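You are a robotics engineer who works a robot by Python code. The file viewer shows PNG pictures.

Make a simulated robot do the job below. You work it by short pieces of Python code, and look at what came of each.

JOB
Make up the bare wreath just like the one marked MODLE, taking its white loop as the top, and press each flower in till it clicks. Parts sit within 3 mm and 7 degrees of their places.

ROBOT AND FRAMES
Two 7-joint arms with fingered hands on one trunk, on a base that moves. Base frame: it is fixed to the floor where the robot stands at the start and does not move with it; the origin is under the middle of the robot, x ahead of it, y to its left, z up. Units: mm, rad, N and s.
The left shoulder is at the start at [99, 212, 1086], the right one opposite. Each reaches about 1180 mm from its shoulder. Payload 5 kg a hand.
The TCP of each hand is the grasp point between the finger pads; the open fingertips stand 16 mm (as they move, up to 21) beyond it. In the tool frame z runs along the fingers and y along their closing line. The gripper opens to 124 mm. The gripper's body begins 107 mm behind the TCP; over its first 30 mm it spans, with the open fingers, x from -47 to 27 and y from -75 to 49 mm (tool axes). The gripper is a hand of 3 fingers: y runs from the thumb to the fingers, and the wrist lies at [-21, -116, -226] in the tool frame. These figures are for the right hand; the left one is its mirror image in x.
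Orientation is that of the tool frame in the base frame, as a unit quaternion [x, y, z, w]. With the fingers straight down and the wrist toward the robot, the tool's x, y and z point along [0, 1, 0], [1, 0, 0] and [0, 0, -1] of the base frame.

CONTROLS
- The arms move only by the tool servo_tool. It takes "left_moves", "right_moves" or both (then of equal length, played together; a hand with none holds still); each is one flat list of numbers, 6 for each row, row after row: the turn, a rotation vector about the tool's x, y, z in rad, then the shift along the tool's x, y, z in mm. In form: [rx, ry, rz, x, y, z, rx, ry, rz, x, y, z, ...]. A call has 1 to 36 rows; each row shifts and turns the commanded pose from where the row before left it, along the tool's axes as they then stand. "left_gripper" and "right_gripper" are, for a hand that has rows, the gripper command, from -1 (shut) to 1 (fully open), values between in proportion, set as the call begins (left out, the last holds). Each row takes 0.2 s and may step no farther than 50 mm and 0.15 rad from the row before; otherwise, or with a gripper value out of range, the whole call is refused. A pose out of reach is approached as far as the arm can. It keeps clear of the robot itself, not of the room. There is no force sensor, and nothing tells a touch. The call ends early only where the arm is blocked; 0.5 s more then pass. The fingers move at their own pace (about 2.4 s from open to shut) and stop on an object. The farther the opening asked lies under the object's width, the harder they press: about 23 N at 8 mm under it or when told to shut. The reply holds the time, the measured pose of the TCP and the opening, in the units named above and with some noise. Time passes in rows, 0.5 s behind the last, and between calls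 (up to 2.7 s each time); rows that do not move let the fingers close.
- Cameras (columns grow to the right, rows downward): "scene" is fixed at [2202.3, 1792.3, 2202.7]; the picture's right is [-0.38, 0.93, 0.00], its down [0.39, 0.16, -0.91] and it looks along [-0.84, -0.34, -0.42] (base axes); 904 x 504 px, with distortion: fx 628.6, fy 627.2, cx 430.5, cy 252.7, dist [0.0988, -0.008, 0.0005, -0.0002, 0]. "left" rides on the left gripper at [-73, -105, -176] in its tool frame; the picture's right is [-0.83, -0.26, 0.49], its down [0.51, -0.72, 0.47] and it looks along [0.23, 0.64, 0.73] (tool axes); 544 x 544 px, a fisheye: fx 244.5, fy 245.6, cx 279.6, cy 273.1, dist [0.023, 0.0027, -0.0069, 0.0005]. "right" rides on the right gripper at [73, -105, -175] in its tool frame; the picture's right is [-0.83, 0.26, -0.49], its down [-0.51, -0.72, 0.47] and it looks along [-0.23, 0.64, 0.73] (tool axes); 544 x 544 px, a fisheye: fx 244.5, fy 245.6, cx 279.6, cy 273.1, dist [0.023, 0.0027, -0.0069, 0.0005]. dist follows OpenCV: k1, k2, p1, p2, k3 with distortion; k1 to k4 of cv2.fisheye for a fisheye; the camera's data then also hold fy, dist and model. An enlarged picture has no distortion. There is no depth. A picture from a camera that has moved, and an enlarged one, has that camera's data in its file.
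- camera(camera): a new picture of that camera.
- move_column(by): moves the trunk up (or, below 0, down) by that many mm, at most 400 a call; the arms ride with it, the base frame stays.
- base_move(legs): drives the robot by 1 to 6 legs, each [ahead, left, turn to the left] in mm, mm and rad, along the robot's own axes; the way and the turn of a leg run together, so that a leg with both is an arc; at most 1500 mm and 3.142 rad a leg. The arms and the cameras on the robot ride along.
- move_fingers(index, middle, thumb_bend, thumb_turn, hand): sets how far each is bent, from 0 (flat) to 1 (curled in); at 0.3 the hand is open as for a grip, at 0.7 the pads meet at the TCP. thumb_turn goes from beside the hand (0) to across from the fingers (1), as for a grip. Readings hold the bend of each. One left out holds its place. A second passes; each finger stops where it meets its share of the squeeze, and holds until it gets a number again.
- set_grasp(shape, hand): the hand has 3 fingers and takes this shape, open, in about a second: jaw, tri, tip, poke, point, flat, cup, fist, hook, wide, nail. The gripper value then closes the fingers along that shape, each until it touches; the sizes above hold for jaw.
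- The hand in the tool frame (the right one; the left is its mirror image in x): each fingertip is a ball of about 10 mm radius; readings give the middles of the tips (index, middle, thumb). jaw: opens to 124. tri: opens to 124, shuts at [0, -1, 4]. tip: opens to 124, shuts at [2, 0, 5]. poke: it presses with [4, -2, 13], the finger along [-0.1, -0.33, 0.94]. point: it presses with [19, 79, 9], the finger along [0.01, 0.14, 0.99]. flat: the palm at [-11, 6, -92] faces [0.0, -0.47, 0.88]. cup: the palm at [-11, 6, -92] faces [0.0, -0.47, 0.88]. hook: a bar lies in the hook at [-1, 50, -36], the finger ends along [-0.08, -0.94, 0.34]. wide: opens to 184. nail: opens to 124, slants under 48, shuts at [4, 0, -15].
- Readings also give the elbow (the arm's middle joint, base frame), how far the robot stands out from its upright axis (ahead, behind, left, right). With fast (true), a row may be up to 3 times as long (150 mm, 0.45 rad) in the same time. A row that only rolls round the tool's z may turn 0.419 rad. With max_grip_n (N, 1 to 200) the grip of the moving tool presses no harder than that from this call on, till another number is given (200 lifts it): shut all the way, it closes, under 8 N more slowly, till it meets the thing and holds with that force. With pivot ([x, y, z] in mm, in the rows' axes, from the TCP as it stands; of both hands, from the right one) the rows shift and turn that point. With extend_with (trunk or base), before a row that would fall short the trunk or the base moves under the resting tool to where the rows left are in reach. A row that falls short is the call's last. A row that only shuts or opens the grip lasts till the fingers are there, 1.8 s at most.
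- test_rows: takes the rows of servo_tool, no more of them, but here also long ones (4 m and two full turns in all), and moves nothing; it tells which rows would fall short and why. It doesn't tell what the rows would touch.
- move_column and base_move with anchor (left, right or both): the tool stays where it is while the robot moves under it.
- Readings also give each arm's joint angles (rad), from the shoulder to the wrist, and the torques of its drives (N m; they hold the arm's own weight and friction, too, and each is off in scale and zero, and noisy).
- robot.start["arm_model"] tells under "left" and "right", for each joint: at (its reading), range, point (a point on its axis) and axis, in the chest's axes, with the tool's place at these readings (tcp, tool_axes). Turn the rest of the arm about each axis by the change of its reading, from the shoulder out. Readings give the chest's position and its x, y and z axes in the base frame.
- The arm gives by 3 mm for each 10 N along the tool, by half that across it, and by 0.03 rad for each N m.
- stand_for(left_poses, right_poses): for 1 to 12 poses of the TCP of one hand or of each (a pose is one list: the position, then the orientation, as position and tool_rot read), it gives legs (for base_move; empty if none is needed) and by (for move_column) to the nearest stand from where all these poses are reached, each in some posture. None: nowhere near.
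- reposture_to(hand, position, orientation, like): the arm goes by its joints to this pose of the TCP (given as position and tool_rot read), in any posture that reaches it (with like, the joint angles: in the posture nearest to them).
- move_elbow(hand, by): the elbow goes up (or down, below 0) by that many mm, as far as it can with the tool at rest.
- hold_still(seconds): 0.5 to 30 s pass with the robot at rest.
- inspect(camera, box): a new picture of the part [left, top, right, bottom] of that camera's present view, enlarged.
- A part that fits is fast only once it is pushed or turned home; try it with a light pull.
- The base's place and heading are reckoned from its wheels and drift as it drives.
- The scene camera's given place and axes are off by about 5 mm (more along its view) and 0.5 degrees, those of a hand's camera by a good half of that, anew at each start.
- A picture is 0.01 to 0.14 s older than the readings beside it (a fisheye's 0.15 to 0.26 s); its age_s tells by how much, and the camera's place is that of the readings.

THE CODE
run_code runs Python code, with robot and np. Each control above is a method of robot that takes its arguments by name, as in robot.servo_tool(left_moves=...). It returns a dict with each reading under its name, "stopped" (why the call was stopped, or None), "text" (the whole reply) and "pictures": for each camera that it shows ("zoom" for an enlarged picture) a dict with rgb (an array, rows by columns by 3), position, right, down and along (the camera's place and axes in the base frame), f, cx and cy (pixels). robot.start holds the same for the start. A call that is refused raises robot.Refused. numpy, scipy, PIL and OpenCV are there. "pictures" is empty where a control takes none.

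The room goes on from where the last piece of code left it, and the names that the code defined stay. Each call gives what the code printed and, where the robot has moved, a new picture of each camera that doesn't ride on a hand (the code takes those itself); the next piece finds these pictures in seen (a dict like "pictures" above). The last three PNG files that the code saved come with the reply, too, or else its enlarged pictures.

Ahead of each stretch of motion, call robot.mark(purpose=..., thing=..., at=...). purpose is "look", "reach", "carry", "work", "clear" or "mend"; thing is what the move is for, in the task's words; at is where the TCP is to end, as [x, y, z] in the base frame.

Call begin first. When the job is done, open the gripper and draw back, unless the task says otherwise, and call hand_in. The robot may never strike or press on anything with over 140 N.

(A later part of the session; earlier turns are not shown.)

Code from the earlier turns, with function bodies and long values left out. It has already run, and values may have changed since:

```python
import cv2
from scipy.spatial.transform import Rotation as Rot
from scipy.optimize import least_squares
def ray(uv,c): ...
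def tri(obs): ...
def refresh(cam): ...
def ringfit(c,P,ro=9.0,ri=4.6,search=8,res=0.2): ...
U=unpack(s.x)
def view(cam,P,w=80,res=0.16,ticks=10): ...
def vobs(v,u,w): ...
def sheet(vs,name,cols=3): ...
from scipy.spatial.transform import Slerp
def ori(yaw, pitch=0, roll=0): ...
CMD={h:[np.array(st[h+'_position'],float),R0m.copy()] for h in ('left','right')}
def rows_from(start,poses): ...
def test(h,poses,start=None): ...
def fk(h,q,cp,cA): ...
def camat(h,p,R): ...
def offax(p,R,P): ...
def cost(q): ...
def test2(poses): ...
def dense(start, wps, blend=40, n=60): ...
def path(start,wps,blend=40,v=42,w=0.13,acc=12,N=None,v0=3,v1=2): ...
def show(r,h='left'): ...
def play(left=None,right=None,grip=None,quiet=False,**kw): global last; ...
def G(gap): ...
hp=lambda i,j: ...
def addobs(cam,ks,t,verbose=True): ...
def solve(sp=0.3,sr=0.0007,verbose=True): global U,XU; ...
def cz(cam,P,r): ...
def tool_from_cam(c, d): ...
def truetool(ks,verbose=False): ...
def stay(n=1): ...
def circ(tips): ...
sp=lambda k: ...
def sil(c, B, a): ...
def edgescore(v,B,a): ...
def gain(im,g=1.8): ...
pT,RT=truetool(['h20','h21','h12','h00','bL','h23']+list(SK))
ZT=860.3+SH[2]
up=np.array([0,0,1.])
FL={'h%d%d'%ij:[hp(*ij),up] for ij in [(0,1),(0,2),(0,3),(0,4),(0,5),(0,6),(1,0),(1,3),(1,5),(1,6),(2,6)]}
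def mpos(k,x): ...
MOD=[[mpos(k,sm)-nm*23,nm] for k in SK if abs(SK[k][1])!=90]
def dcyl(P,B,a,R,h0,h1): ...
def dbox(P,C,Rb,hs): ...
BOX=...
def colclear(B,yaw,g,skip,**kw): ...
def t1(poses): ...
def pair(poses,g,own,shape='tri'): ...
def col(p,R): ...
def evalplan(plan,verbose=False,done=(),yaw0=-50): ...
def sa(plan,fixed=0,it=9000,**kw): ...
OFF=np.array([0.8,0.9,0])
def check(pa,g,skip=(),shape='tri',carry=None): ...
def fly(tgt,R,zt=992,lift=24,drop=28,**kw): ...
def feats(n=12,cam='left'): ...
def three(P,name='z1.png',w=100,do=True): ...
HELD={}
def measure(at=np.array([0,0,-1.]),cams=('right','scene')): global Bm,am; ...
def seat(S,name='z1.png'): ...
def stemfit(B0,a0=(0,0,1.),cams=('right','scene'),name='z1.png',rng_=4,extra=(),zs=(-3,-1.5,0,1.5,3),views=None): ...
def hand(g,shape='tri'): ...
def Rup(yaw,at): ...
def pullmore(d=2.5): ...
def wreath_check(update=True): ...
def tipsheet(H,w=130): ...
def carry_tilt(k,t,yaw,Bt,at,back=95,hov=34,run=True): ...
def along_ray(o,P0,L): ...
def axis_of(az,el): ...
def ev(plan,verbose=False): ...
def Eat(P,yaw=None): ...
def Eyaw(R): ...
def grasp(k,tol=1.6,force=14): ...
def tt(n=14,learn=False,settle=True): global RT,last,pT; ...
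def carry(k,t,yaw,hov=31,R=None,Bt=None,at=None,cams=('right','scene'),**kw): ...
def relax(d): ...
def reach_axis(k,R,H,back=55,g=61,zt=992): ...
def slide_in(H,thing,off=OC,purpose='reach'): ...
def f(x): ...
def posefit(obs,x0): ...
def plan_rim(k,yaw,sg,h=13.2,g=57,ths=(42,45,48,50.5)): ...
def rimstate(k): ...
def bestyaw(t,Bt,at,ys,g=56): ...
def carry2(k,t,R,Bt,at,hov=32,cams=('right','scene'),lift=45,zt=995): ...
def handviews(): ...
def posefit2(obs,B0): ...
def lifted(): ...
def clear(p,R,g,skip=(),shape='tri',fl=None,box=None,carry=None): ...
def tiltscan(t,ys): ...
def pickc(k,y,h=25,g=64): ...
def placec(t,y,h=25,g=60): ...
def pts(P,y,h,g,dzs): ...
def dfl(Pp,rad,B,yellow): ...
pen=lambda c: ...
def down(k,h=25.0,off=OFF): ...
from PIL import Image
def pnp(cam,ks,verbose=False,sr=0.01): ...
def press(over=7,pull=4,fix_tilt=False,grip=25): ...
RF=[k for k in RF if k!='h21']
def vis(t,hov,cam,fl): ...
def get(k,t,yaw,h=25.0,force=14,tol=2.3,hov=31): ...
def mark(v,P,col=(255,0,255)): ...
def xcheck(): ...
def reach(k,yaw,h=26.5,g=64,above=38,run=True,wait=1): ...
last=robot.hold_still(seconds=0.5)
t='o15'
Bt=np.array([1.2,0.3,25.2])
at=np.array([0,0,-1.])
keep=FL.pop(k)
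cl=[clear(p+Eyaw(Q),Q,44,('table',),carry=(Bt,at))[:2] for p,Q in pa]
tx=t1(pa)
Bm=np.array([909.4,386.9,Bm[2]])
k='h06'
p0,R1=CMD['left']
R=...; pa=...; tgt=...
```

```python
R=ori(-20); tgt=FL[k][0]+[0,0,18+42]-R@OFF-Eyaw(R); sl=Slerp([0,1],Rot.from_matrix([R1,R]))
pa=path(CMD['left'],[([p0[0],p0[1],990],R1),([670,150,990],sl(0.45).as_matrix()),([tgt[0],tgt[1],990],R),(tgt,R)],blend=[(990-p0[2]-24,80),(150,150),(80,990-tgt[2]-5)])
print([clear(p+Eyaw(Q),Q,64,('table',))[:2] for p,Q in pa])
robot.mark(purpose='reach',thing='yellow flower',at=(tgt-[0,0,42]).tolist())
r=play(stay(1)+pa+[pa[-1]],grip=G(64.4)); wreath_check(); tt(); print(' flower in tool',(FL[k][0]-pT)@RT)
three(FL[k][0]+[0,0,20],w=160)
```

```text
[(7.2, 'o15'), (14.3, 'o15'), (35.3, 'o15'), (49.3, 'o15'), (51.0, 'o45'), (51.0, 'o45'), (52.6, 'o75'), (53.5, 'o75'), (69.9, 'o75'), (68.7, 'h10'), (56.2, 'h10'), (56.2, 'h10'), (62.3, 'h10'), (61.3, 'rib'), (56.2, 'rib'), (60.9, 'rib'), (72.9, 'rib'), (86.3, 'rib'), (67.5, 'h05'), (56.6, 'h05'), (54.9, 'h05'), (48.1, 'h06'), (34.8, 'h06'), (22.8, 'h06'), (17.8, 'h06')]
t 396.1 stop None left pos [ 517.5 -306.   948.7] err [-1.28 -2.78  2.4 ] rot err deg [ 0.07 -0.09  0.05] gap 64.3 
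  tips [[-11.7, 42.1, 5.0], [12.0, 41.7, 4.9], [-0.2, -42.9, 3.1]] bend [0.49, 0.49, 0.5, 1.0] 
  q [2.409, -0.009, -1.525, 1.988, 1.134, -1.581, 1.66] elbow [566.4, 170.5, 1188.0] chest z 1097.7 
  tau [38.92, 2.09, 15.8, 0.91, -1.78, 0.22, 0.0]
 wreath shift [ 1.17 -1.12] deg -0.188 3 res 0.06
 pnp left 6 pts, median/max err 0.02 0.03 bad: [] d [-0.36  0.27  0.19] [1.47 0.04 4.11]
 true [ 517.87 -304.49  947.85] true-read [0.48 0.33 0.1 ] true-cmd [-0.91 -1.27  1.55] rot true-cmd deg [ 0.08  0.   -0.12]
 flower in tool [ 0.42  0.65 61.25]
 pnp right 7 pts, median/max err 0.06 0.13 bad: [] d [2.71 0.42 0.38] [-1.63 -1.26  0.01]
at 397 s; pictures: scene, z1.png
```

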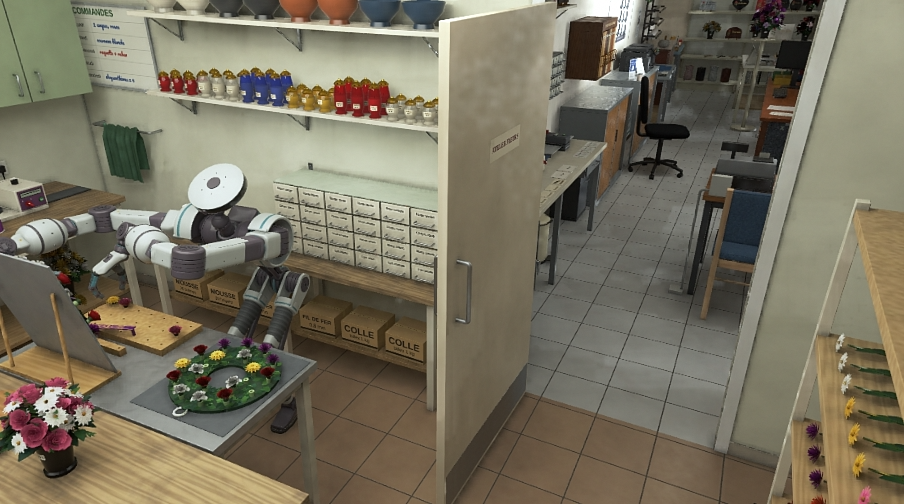

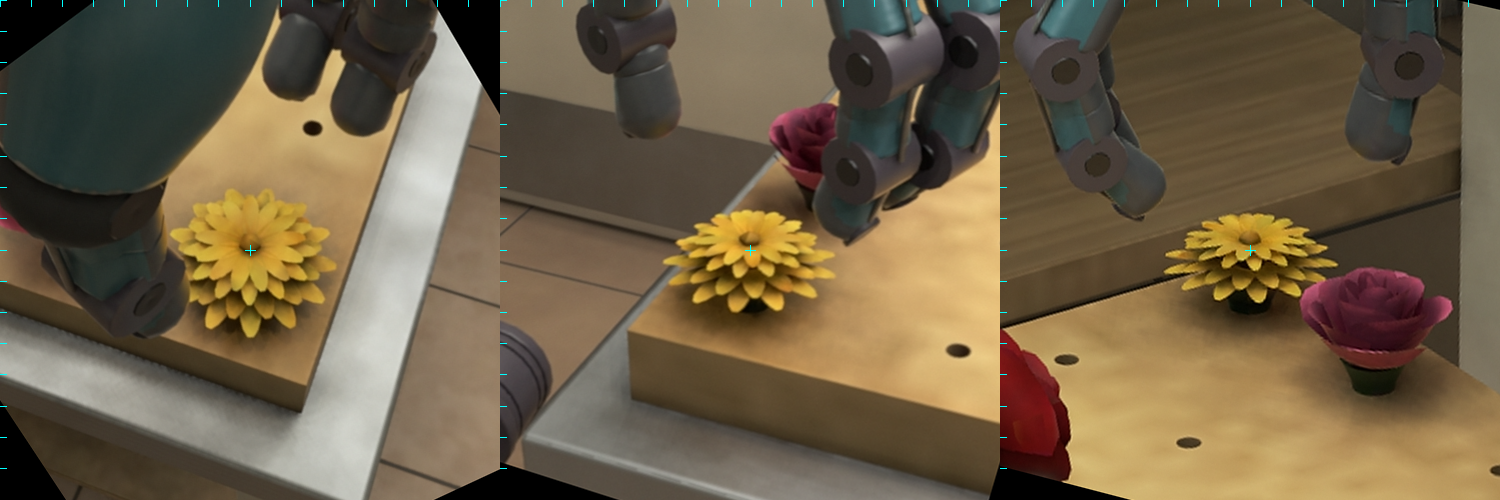

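```python
down('h06',h=18.8)
e=(FL['h06'][0]-pT)@RT
if 17<e[2]<19.8: print(grasp('h06',tol=2.0,force=8),last['left_finger_gap'])
```

```text
t 398.2 stop None left pos [ 517.  -307.1  907. ] err [-0.83 -2.4   3.15] rot err deg [ 0.07 -0.09  0.05] gap 64.3 
  tips [[-11.7, 42.1, 5.0], [12.0, 41.7, 4.9], [-0.2, -42.9, 3.1]] bend [0.49, 0.49, 0.5, 1.0] 
  q [2.365, -0.019, -1.581, 2.0, 1.068, -1.566, 1.695] elbow [569.4, 167.2, 1160.9] chest z 1096.3 
  tau [38.76, 1.44, 15.72, 0.17, -1.62, 0.18, -0.01]
 pnp left 5 pts, median/max err 0.03 0.04 bad: [] d [ 0.39  0.11 -0.29] [0.5  2.26 1.85]
 true [ 515.47 -306.54  905.63] true-read [-0.59 -0.54 -0.19] true-cmd [-2.35 -1.84  1.78] rot true-cmd deg [ 0.07 -0.01 -0.12]
 flower in tool [ 3.23  2.17 19.04]
off centre [2.43 1.27]
 pnp right 7 pts, median/max err 0.05 0.10 bad: [] d [2.74 0.76 0.26] [-1.45 -1.17 -0.06]
False 64.3
at 399 s; pictures: scene, z1.png
```

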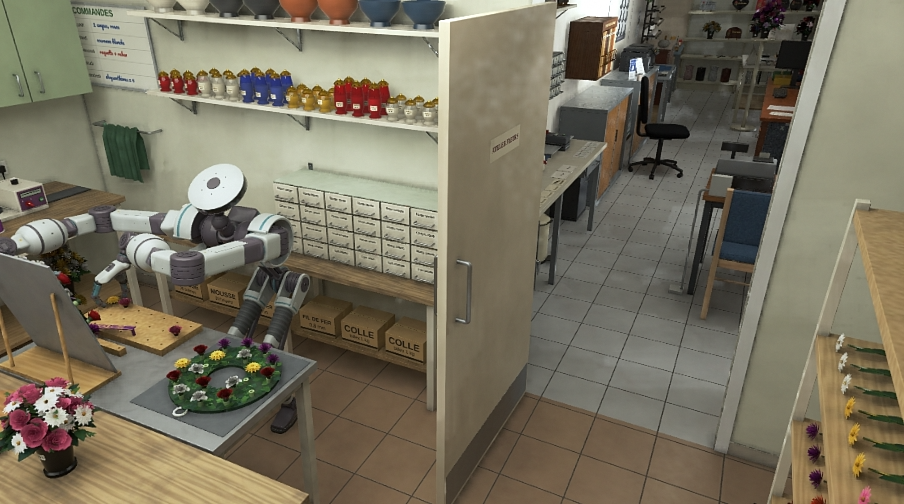

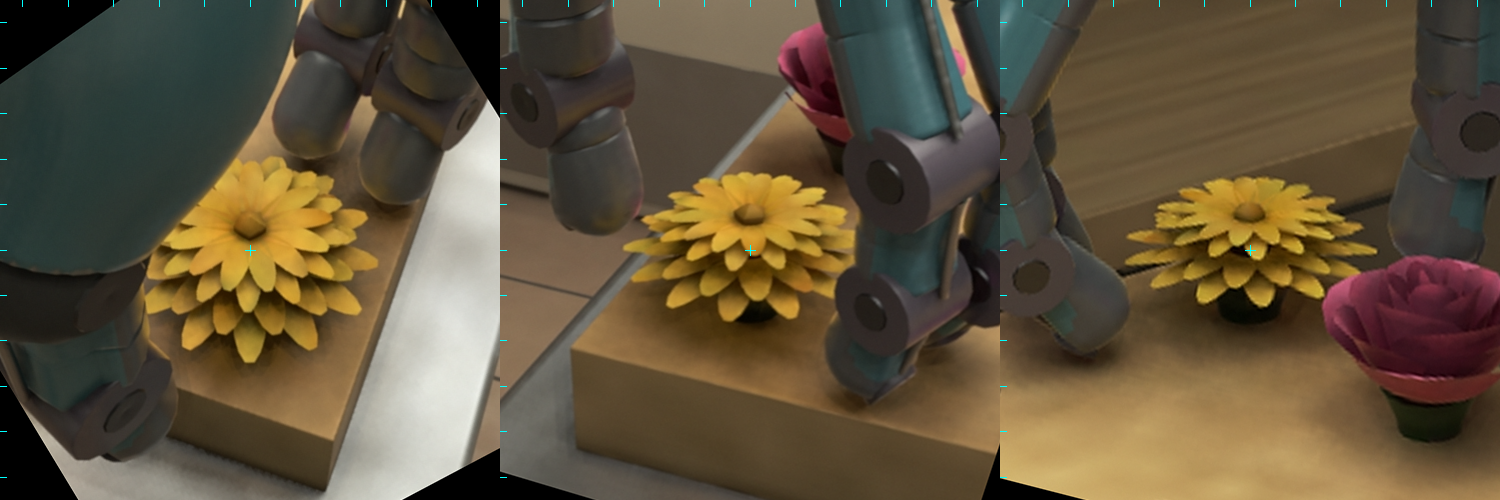

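```python
p0,R=CMD['left']; p1=p0+R@np.array([2.0,1.3,0.4])
robot.mark(purpose='reach',thing='yellow flower',at=p1.tolist())
r=play([(p1,R)]*4,grip=-1,max_grip_n=8); tt(); e=(FL['h06'][0]-pT)@RT; print(e,last['left_finger_gap'])
tipsheet(FL['h06'][0]+[0,0,14],w=110)
```

```text
t 400.0 stop None left pos [ 518.5 -305.9  905.8] err [-1.23 -2.64  2.35] rot err deg [ 0.07 -0.09  0.05] gap 45.4 
  tips [[-12.5, 30.9, 4.9], [11.8, 29.8, 3.7], [0.8, -36.5, 3.9]] bend [0.56, 0.57, 0.55, 1.0] 
  q [2.361, -0.014, -1.583, 1.998, 1.066, -1.562, 1.689] elbow [569.8, 166.6, 1159.5] chest z 1096.4 
  tau [38.51, 1.02, 17.13, 1.07, -1.87, 0.23, -0.04]
 pnp left 5 pts, median/max err 0.02 0.05 bad: [] d [-0.11  1.1   0.52] [-0.49  1.78  4.52]
 true [ 518.28 -305.36  904.55] true-read [-0.3   0.82 -0.96] true-cmd [-1.45 -2.1   1.1 ] rot true-cmd deg [ 0.08  0.02 -0.12]
[ 1.15 -0.05 17.95] 44.5
 pnp right 7 pts, median/max err 0.04 0.09 bad: [] d [2.83 0.46 0.39] [-1.68 -1.29  0.02]
at 401 s; pictures: scene, z1.png
```

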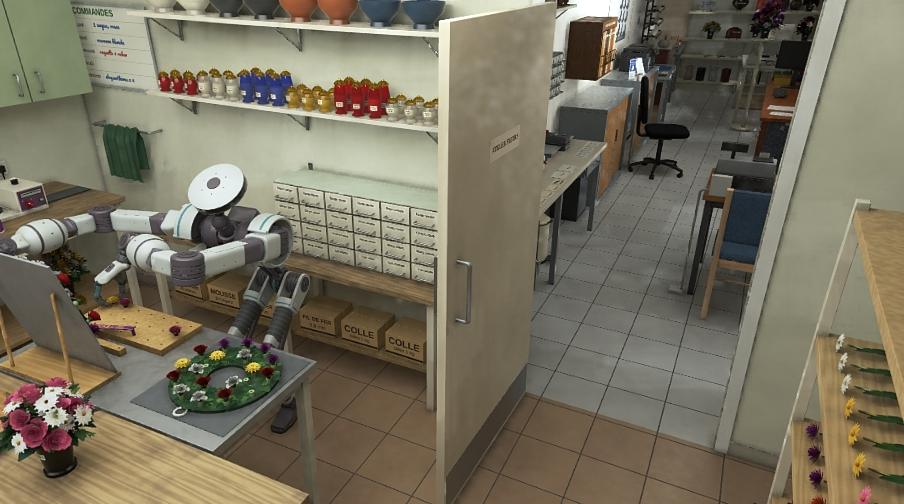

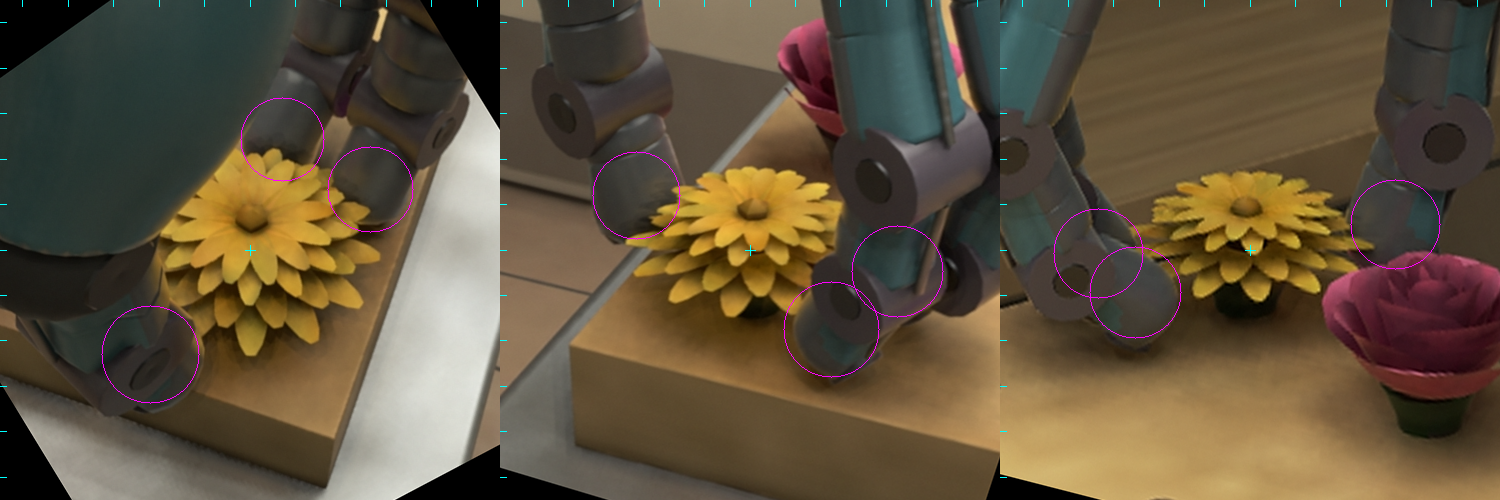

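```python
carry('h06','o-75',36,hov=42,Bt=[1.1,0.2,18.0],acc=10)
```

```text
rows 28 min clearance (23.8, 'sock o-75', 27) at row 27
 at the socket (19.0, 'i-60', 16)
t 407.0 stop None left pos [815.8 592.8 951.9] err [-0.29 -0.77  2.06] rot err deg [ 0.15  0.05 -0.16] gap 44.3 
  tips [[-13.2, 31.9, 5.4], [11.8, 29.8, 3.7], [-0.6, -33.7, 2.9]] bend [0.57, 0.57, 0.55, 1.0] 
  q [2.346, 1.243, -1.557, 1.576, 1.084, -1.346, 0.984] elbow [283.6, 652.5, 1111.2] chest z 1095.6 
  tau [33.83, -6.69, 16.38, 3.45, -1.31, 0.87, 0.02]
 pnp left 2 pts, median/max err 0.03 0.03 bad: [] d [ 0.86 -1.93  0.27] [0.78 2.25 3.71]
 true [818.54 592.36 950.43] true-read [ 2.28 -0.77  0.19] true-cmd [ 2.45 -1.21  0.59] rot true-cmd deg [ 0.18  0.07 -0.47]
 pnp right 7 pts, median/max err 0.05 0.11 bad: [] d [2.81 0.37 0.41] [-1.69 -1.3   0.02]
 stem: base [818.66 591.44 934.41] tip [818.28 590.63 917.43] axis [0.02 0.05 1.  ] tilt deg [1.29 2.73] scores [1.77, 0.44]
 tip-socket [ 1.76 -1.66 26.6 ] in tool [-0.87 -0.45 16.01]
at 408 s; pictures: scene, z1.png
```

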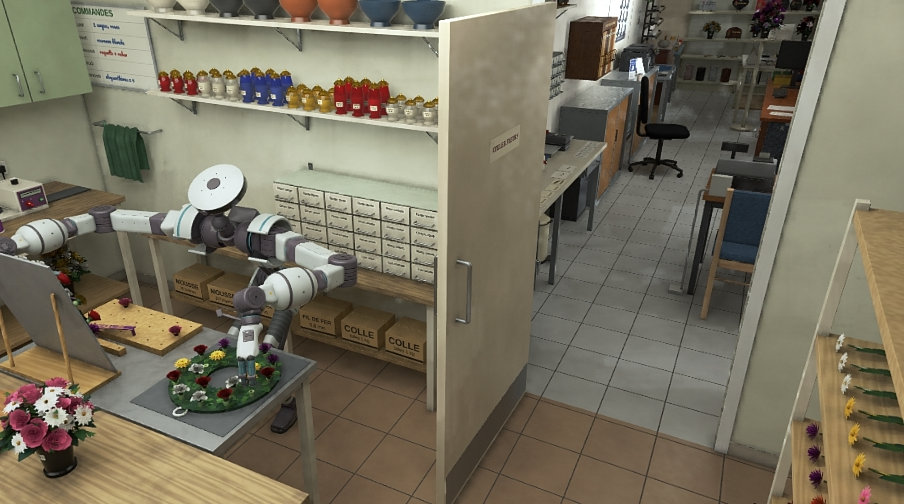

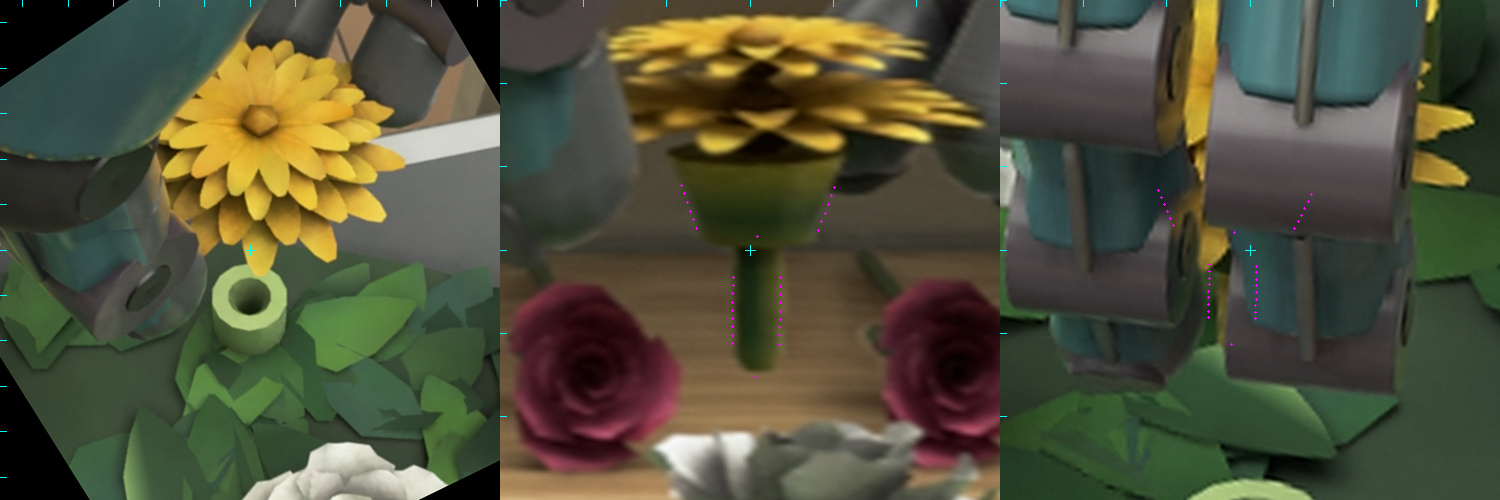

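```python
V=handviews(); S=sp('o-75')
Pb,res=tri([vobs(V[0],260,119),vobs(V[1],261,36)]); print(Pb-S,res,'in tool',(Pb-pT)@RT)
o=vobs(V[1],258,370); d=ray(*o); C=o[1]['position']; T=C+d*(Pb[1]-C[1])/d[1]; print('tip',T-S)
# the left view: symmetry of the petal rings tells the sideways tilt
ims=[]
v=view('left',Pb-[0,0,8],70,0.1)
for hh,rr in ((12.5,28),(22,19)):
    for t_ in np.arange(0,6.28,0.15): mark(v,Pb+[rr*np.cos(t_),rr*np.sin(t_),hh-24])
sheet([v],'z1.png',1); print(v['ex'],v['ey'])
```

```text
[ 2.53  0.57 67.45] [0.3, 0.3] in tool [ 0.13  0.72 -7.86]
tip [ 2.47  0.57 27.  ]
[ 0.94 -0.33  0.  ] [-0.27 -0.76 -0.59]
at 408 s; pictures: z1.png
```

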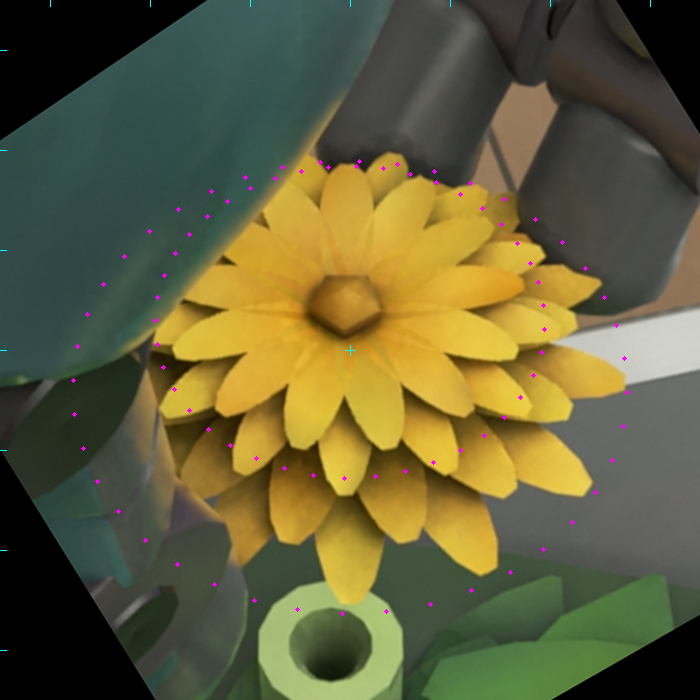

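```python
Bm=np.array([Pb[0],Pb[1],S[2]+43.3]); am=up.copy(); press(over=6,pull=4,grip=14)
```

```text
t 410.2 stop None left pos [813.3 591.6 908.8] err [-0.19 -1.09 -1.74] rot err deg [ 0.21  0.15 -0.16] gap 40.2 
  tips [[-13.7, 30.1, 5.2], [12.8, 28.6, 5.2], [0.4, -33.6, 2.4]] bend [0.56, 0.58, 0.57, 1.0] 
  q [2.307, 1.257, -1.59, 1.6, 1.059, -1.29, 1.026] elbow [283.6, 653.8, 1098.5] chest z 1094.5 
  tau [36.66, -5.41, 20.11, 3.94, -2.04, 1.39, 0.07]
 pnp left 1 pts, median/max err 0.00 0.00 bad: [] d [ 1.09 -2.33  0.43] [1.11 2.38 3.56]
 true [816.23 590.8  908.98] true-read [ 2.84 -0.88  0.15] true-cmd [ 2.74 -1.89 -1.56] rot true-cmd deg [ 0.23  0.07 -0.47]
 hand above its seated height (read) 0.6 dtau [ 1.03  1.76  3.31  0.18 -0.71  0.6  -0.17]
 sockets risen by [('i90', 0.1)]
 pnp right 7 pts, median/max err 0.05 0.11 bad: [] d [2.66 0.59 0.18] [-1.58 -1.01  0.07]
at 411 s; pictures: scene, z1.png
```

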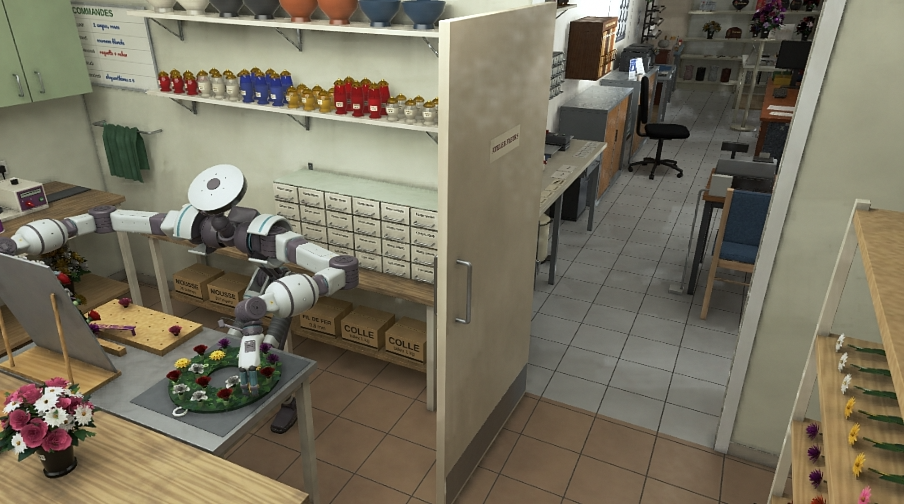

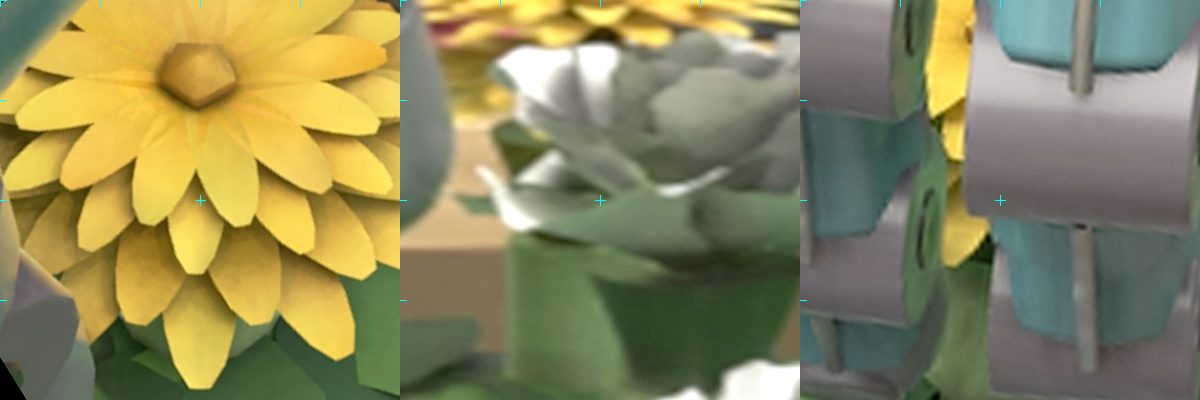

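```python
def nb(keys,cam='scene'): return [gain(view(cam,sp(k_)+[0,0,-4],36,0.12)['im'],1.4) for k_ in keys]
keys=['o-45','o-105','o-135','i90']
a0=nb(keys)+[gain(view('right',sp('o-75')+[0,0,10],36,0.12)['im'],1.4)]
p0,R=CMD['left']; p0=p0.copy(); z0=last['left_position'][2]
robot.mark(purpose='work',thing='yellow flower',at=(p0+[0,0,3]).tolist())
r=play([(p0+[0,0,3],R)]*2); last=robot.hold_still(seconds=0.5); print('rose',last['left_position'][2]-z0)
refresh('right'); refresh('left'); refresh('scene')
a1=nb(keys)+[gain(view('right',sp('o-75')+[0,0,10],36,0.12)['im'],1.4)]
sheet(a0+a1,'z1.png',5)
for x,y in zip(a0,a1): print(np.round(np.array(cv2.phaseCorrelate(x[...,1].astype(np.float32),y[...,1].astype(np.float32))[0])*0.12,2))
```

```text
t 411.4 stop None left pos [813.3 592.3 913.6] err [-0.19 -0.39  0.06] rot err deg [ 0.2  -0.1  -0.16] gap 39.9 
  tips [[-13.7, 30.1, 5.2], [12.4, 29.2, 5.7], [0.2, -33.1, 3.6]] bend [0.57, 0.58, 0.57, 1.0] 
  q [2.309, 1.257, -1.587, 1.604, 1.059, -1.295, 1.026] elbow [279.7, 655.0, 1103.2] chest z 1094.7 
  tau [38.0, -5.58, 21.29, 2.22, -1.84, 1.21, 0.01]
rose 4.600000000000023
[0.04 0.07]
[-0.02  0.08]
[-0.28 -0.03]
[-0.02  0.08]
[-0.14  0.2 ]
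at 412 s; pictures: scene, z1.png
```

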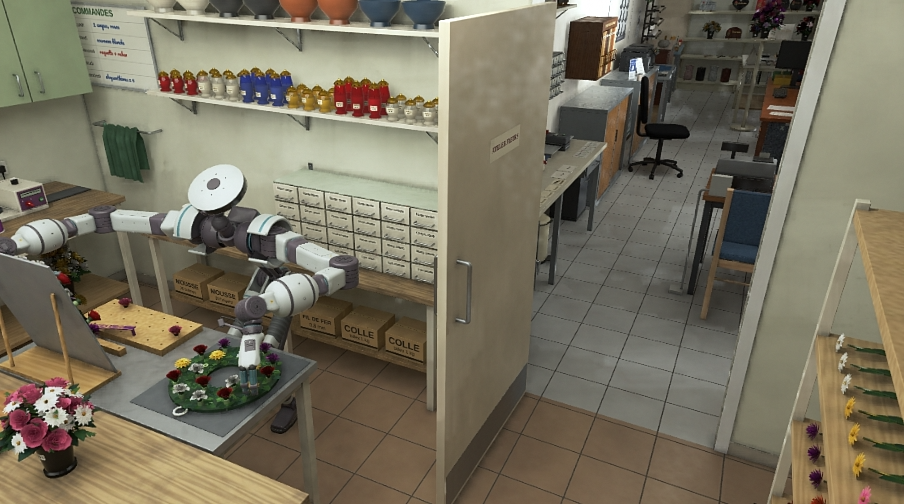

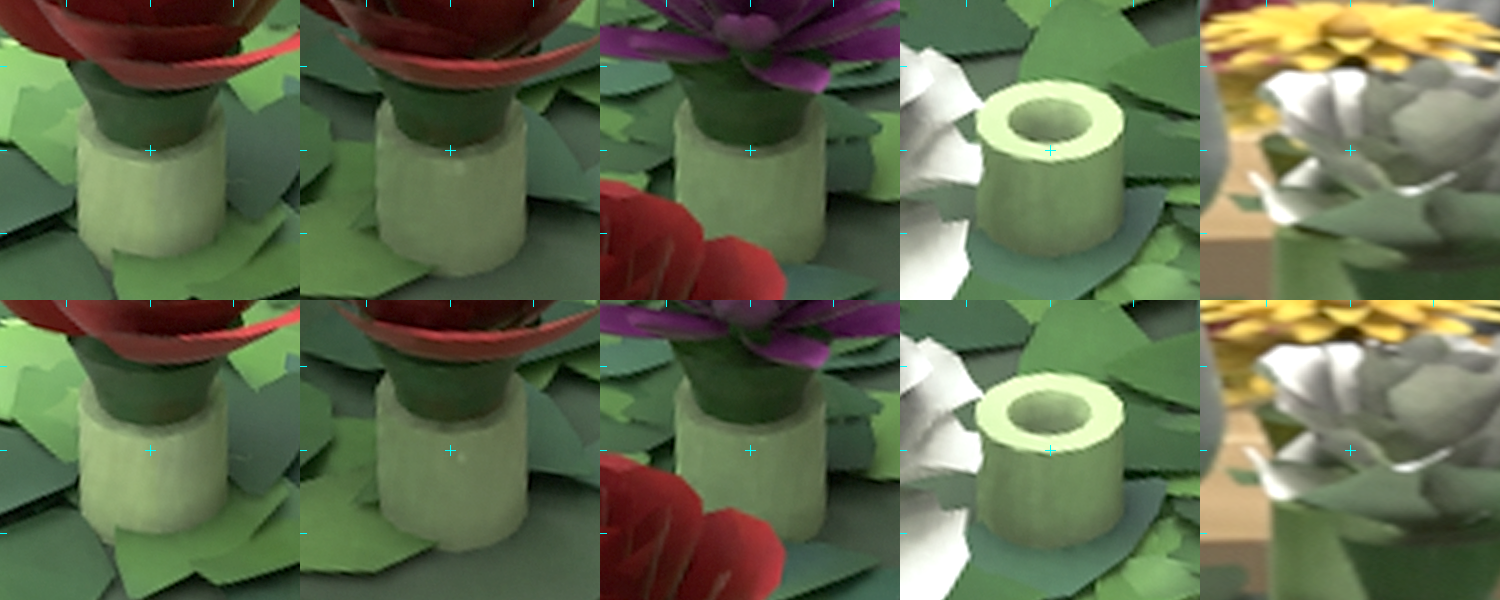

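```python
relax(5.3); last=robot.hold_still(seconds=0.5)
pnp('right',[k_ for k_ in RF if k_ not in FL]); refresh('scene')
print(BOX['rib'])
cR,RR,hR=BOX['rib']
EL=cR+RR@[0,92,-10]; ER=cR+RR@[0,-92,-10]; print(EL,ER)
VR=[view('right',EL,80,0.16),view('scene',EL,80,0.16),view('scene',cR,260,0.52),view('right',ER-[0,0,12],80,0.16),view('scene',ER,80,0.16),view('right',cR,260,0.52)]
sheet(VR,'z1.png',3)
```

```text
pnp right 7 pts, median/max err 0.03 0.08 bad: [] d [2.73 0.55 0.37] [-1.56 -1.29  0.12]
(array([ 697.03, -130.15,  912.24]), array([[ 0.99, -0.16,  0.01],
       [ 0.16,  0.98, -0.07],
       [ 0.  ,  0.07,  1.  ]]), array([ 13., 100.,   2.]))
[681.92 -38.92 908.68] [ 711.9  -220.01  895.84]
at 413 s; pictures: scene, z1.png
```

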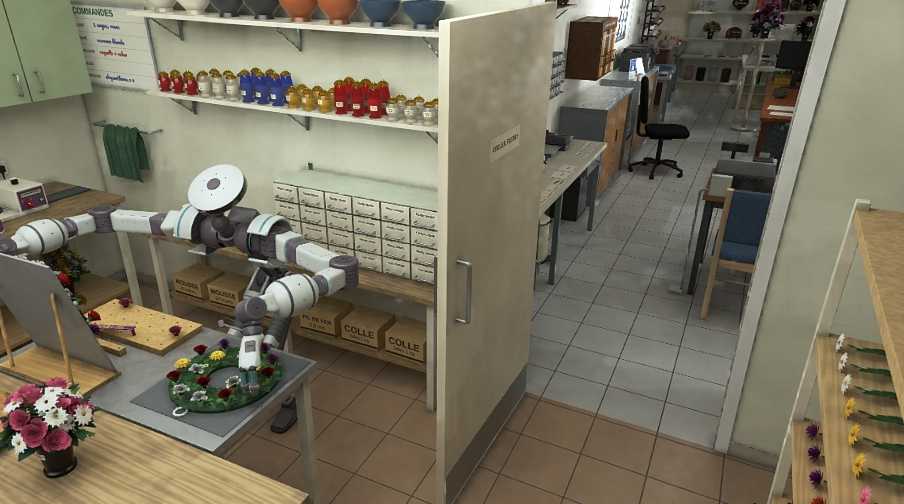

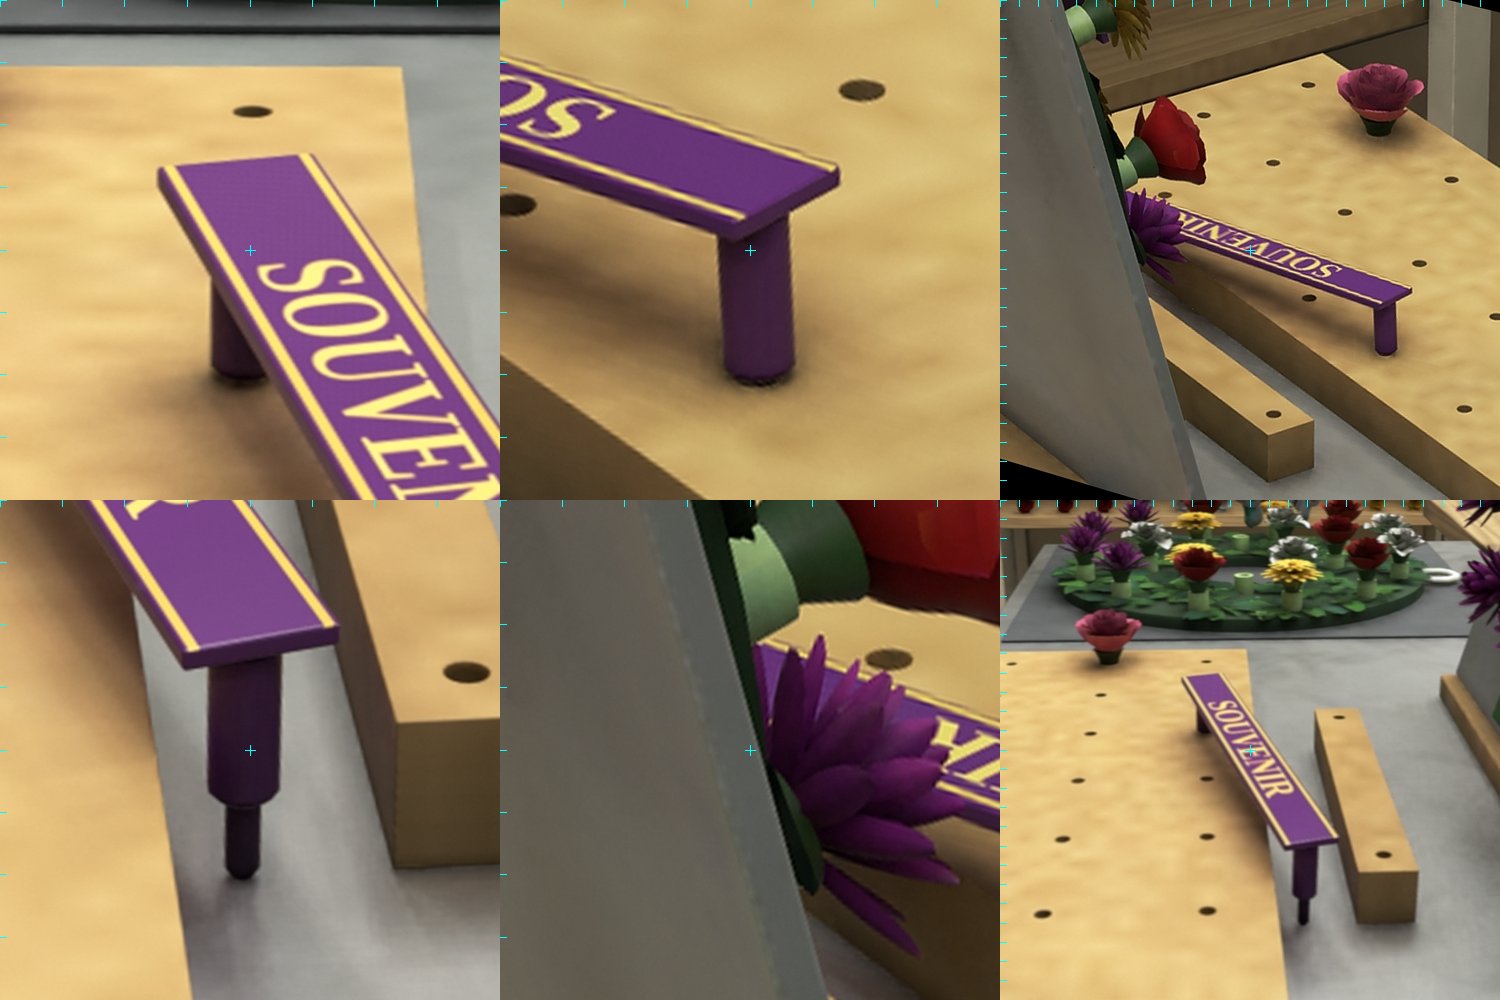

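```python
def ribpt(name,g):
    w,L,yl,hl,hp_=g
    return np.array({'nl':[-w,L,0],'fl':[w,L,0],'nr':[-w,-L,0],'fr':[w,-L,0],'legL':[0,yl,-hl],'legR':[0,-yl,-hl],'tipL':[0,yl,-hp_],'tipR':[0,-yl,-hp_]}[name],float)
OB=[(VR[0],(159,168),'nl'),(VR[0],(314,154),'fl'),(VR[1],(235,223),'fl'),(VR[1],(338,166),'nl'),(VR[1],(259,366),'legL'),(VR[3],(184,153),'nr'),(VR[3],(338,126),'fr'),(VR[3],(243,293),'legR'),(VR[3],(242,364),'tipR')]
def fr_(x):
    Rr=Rot.from_rotvec(x[3:6]).as_matrix(); g=x[6:]; r=[]
    for v,uv,n in OB:
        o=vobs(v,*uv); d=ray(*o); P=x[:3]+Rr@ribpt(n,g)-o[1]['position']; r+=list(P-d*(P@d))
    r+=[(g[2]-np.linalg.norm(sp('i90')-sp('i-90'))/2)*2,((x[:3]+Rr@ribpt('tipR',g))[2]-ZT-3)*0.5]
    return np.array(r)
s=least_squares(fr_,np.r_[cR+[0,0,2],Rot.from_matrix(RR).as_rotvec(),13,100,92,31,44]); print(s.x,np.abs(s.fun).max())
RIBc=s.x[:3]; RIBR=Rot.from_rotvec(s.x[3:6]).as_matrix(); RG=s.x[6:]
print(RIBR, np.degrees(s.x[3:6]))
for n in('legL','tipL','legR','tipR'): print(n,RIBc+RIBR@ribpt(n,RG))
print(hp(2,2),np.linalg.norm(sp('i90')-sp('i-90')),sp('i90'),sp('i-90'),U['w'])
```

```text
[ 696.35 -130.    914.45    0.07   -0.      0.16   12.7    99.84   92.09   32.99   47.14] 0.2114036934530077
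[[ 0.99 -0.16  0.  ]
 [ 0.16  0.98 -0.07]
 [ 0.01  0.07  1.  ]] [ 3.94 -0.24  9.21]
legL [681.56 -37.05 887.81]
tipL [681.54 -36.07 873.69]
legR [ 711.05 -218.42  875.28]
tipR [ 711.03 -217.44  861.16]
[682.05 -36.95 886.6 ] 184.07022554690835 [750.79 351.07 890.84] [769.1  534.22 890.84] [759.95 442.64 890.84  -0.1   95.01 159.98  92.04]
at 413 s; pictures: none, as the robot has not moved
```

```python
M=np.array([[0,1,0],[1,0,0],[0,0,-1.]])
RG_=RIBR@M; ORB=np.array([1.4,0.7,3.9]); HR=RIBc+RIBR@[0,0,-1.6]
above=30
tgt=HR-RG_@ORB-RG_[:,2]*above-Eyaw(RG_); p0,R1=CMD['left']; sl=Slerp([0,1],Rot.from_matrix([R1,RG_]))
pa=path(CMD['left'],[([p0[0],p0[1],985],R1),([685,130,985],sl(0.7).as_matrix()),([tgt[0]-4,tgt[1],985],RG_),(tgt,RG_)],blend=[(985-p0[2]-28,80),(150,120),(70,985-tgt[2]-5)])
print([clear(p+Eyaw(Q),Q,62,('table',))[:2] for p,Q in pa]); print(t1(pa))
print([clear(HR-RG_@ORB-RG_[:,2]*s_,RG_,g,('table','rib'))[:2] for s_,g in ((30,62),(15,55),(0,46),(0,25))])
```

```text
[(4.7, 'o-75'), (6.6, 'o-75'), (26.2, 'o-75'), (43.0, 'o-75'), (46.0, 'i-60'), (46.3, 'i-60'), (48.9, 'i0'), (46.7, 'i120'), (45.9, 'i60'), (46.6, 'o105'), (45.8, 'o75'), (49.7, 'o75'), (67.7, 'o75'), (55.3, 'h10'), (50.9, 'h10'), (56.4, 'h10'), (74.6, 'rib'), (54.6, 'rib'), (53.9, 'rib'), (57.3, 'rib'), (52.9, 'rib'), (42.1, 'rib'), (31.9, 'rib'), (27.9, 'rib')]
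every row is in reach
[(43.4, 'model'), (29.7, 'bar'), (15.2, 'board'), (15.3, 'board')]
at 413 s; pictures: scene
```

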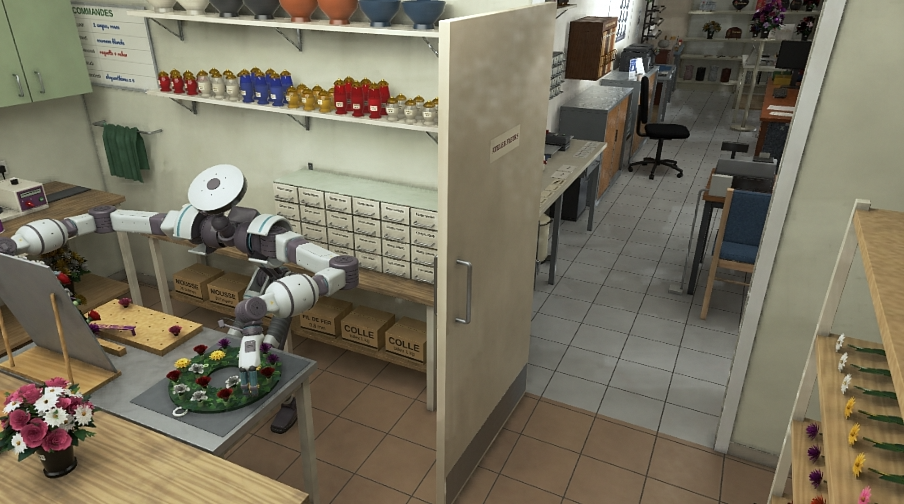

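```python
robot.mark(purpose='reach',thing='ribbon',at=(tgt+RG_[:,2]*above).tolist())
r=play(stay(2)+pa+[pa[-1]],grip=G(64.4)); tt(); print('target in tool',(HR-pT)@RT-ORB, np.degrees(Rot.from_matrix(RT.T@RG_).as_rotvec()))
for k_ in('i90','i-90'):
    P=sp(k_); Q,s_=ringfit(cz('scene',P,25),P,search=6); print(k_,Q-P,s_)
vs=tipsheet(HR+[0,0,10],w=130)
```

```text
t 419.7 stop None left pos [ 695.3 -134.5  947.2] err [-0.86 -2.95  0.77] rot err deg [0.01 0.31 0.21] gap 64.2 
  tips [[-12.4, 42.0, 5.0], [12.8, 41.8, 4.7], [0.4, -42.7, 4.4]] bend [0.49, 0.49, 0.49, 1.0] 
  q [2.435, 0.251, -1.607, 1.869, 1.159, -1.712, 1.719] elbow [559.9, 297.1, 1184.2] chest z 1091.4 
  tau [45.1, -0.94, 16.08, 0.85, -1.76, 0.1, 0.06]
 pnp left 13 pts, median/max err 0.04 0.10 bad: [] d [ 1.61 -0.77  0.97] [0.05 0.52 3.6 ]
 true [ 695.39 -134.5   946.69] true-read [ 1.01 -1.24 -1.2 ] true-cmd [-0.77 -2.96  0.25] rot true-cmd deg [ 0.06  0.36 -0.04]
target in tool [ 0.62  0.86 30.17] [-0.34 -0.12 -0.07]
i90 [-0.05  0.17  0.  ] 111.53657274896794
i-90 [-0.19  0.11  0.  ] 127.3110095208401
 pnp right 6 pts, median/max err 0.03 0.08 bad: [] d [2.57 0.67 0.37] [-1.31 -1.1  -0.03]
at 420 s; pictures: scene, z1.png
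```

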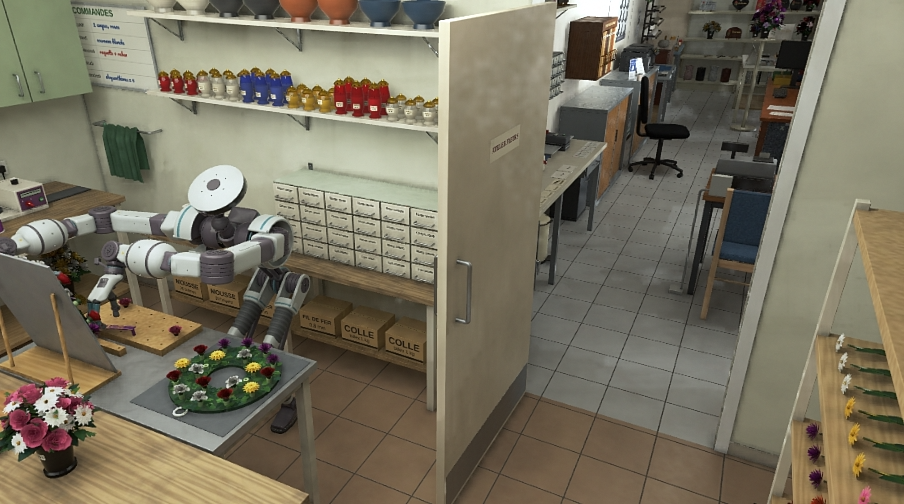

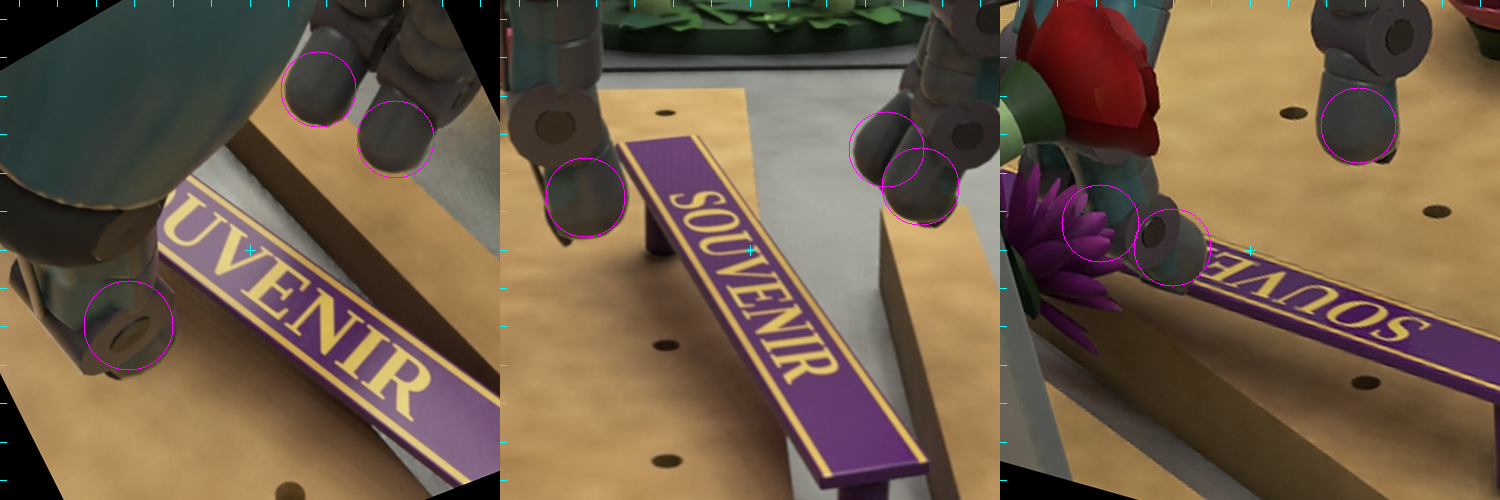

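```python
Mc=np.mean([B_ for B_,a_ in MOD],axis=0); print(Mc,len(MOD))
cl_=refresh('left'); cr_=refresh('right')
Image.fromarray(np.hstack([cv2.resize(cl_['rgb'],(800,800)),cv2.resize(cr_['rgb'],(800,800))])).save('z1.png')
import os; print([f for f in os.listdir('.') if f.endswith('.png') and 'zoom' not in f][:50])
```

```text
[ 895.74 -124.32 1126.34] 18
['r.png', 's.png', 'z3.png', 'z1.png', 'l0.png', 'l.png', 'z.png', 'z2.png', 'r0.png']
at 420 s; pictures: z1.png
```

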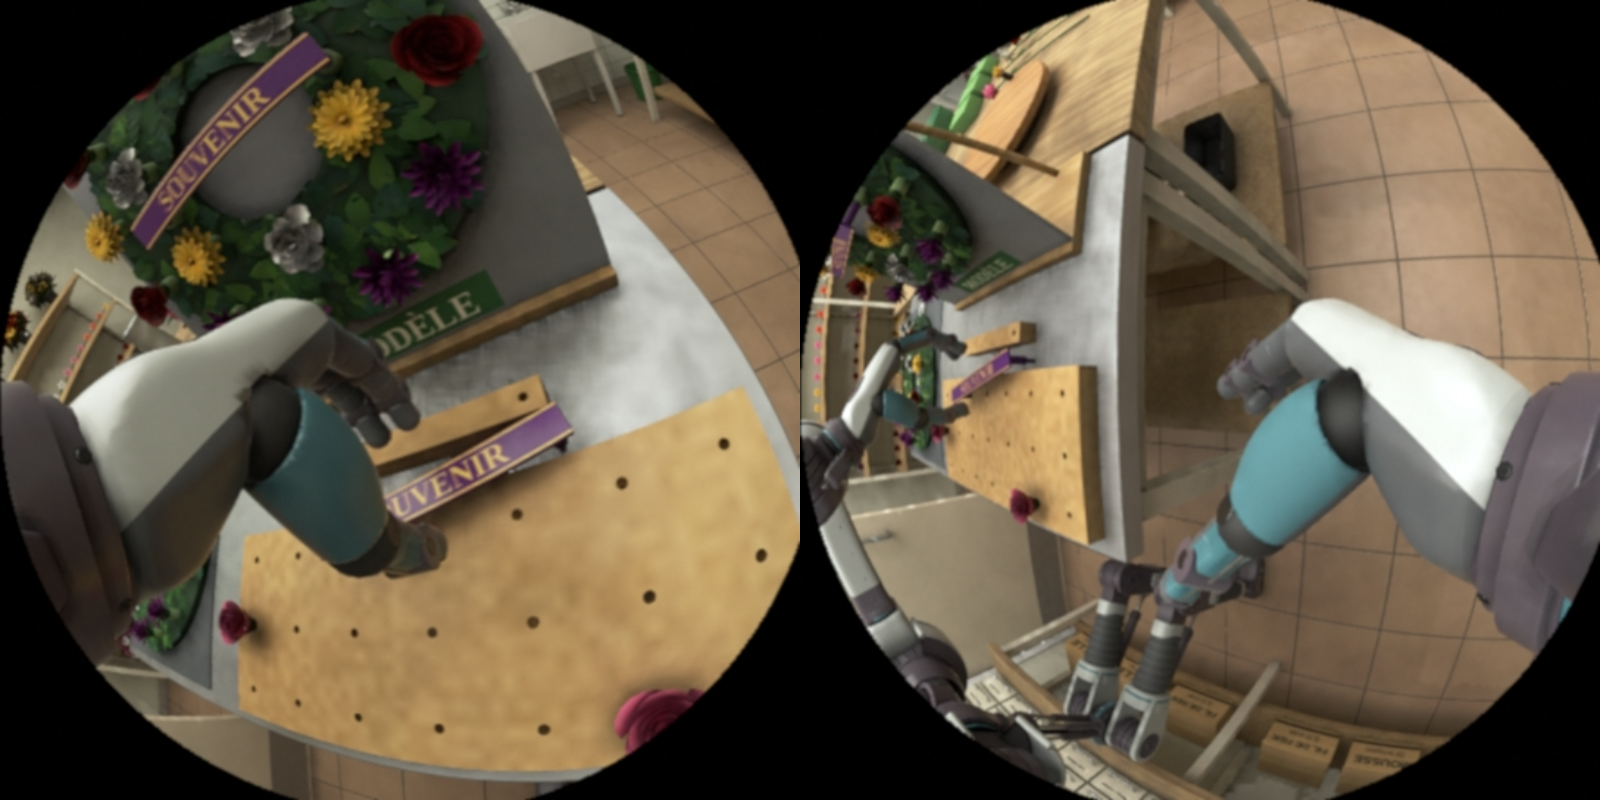

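```python
R=CMD['left'][1]; p0=CMD['left'][0].copy(); d=HR-(pT+RT@ORB); z=R[:,2]; lat=d-z*(d@z)
pa=[(p0+lat*a_+z*(d@z+0.8)*b_,R) for a_,b_ in ((0.8,0.1),(1,0.36),(1,0.66),(1,0.9),(1,1),(1,1))]
robot.mark(purpose='reach',thing='ribbon',at=(p0+d).tolist())
r=play(pa,grip=G(42)); tt(); print('target in tool',(HR-pT)@RT-ORB)
T=pT+(np.array(last['left_fingertips'])+[2,0.8,0])@RT.T; print('tips in ribbon frame',(T-HR)@RIBR)
vs=tipsheet(HR,w=90)
```

```text
t 421.6 stop None left pos [ 697.3 -129.7  917.4] err [ 0.62 -1.06  1.81] rot err deg [0.01 0.31 0.13] gap 42.0 
  tips [[-12.7, 31.2, 5.0], [12.5, 30.3, 5.2], [0.3, -32.7, 4.0]] bend [0.56, 0.57, 0.56, 1.0] 
  q [2.395, 0.257, -1.632, 1.883, 1.114, -1.696, 1.737] elbow [564.0, 298.2, 1167.5] chest z 1091.4 
  tau [44.41, -0.29, 16.33, 1.03, -1.94, 0.1, 0.27]
 pnp left 13 pts, median/max err 0.03 0.13 bad: [] d [ 1.3  -1.13  0.73] [1.13 0.43 3.37]
 true [ 697.56 -131.09  915.78] true-read [ 1.39 -1.29 -0.63] true-cmd [ 0.89 -2.45  0.19] rot true-cmd deg [ 0.06  0.36 -0.03]
target in tool [-0.23 -1.72 -0.89]
tips in ribbon frame [[ 32.99 -11.9   -2.21]
 [ 32.92  12.2   -2.36]
 [-30.89   1.16  -0.8 ]]
 pnp right 6 pts, median/max err 0.04 0.07 bad: [] d [2.85 0.63 0.36] [-1.44 -1.26 -0.02]
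at 422 s; pictures: scene, z1.png
```

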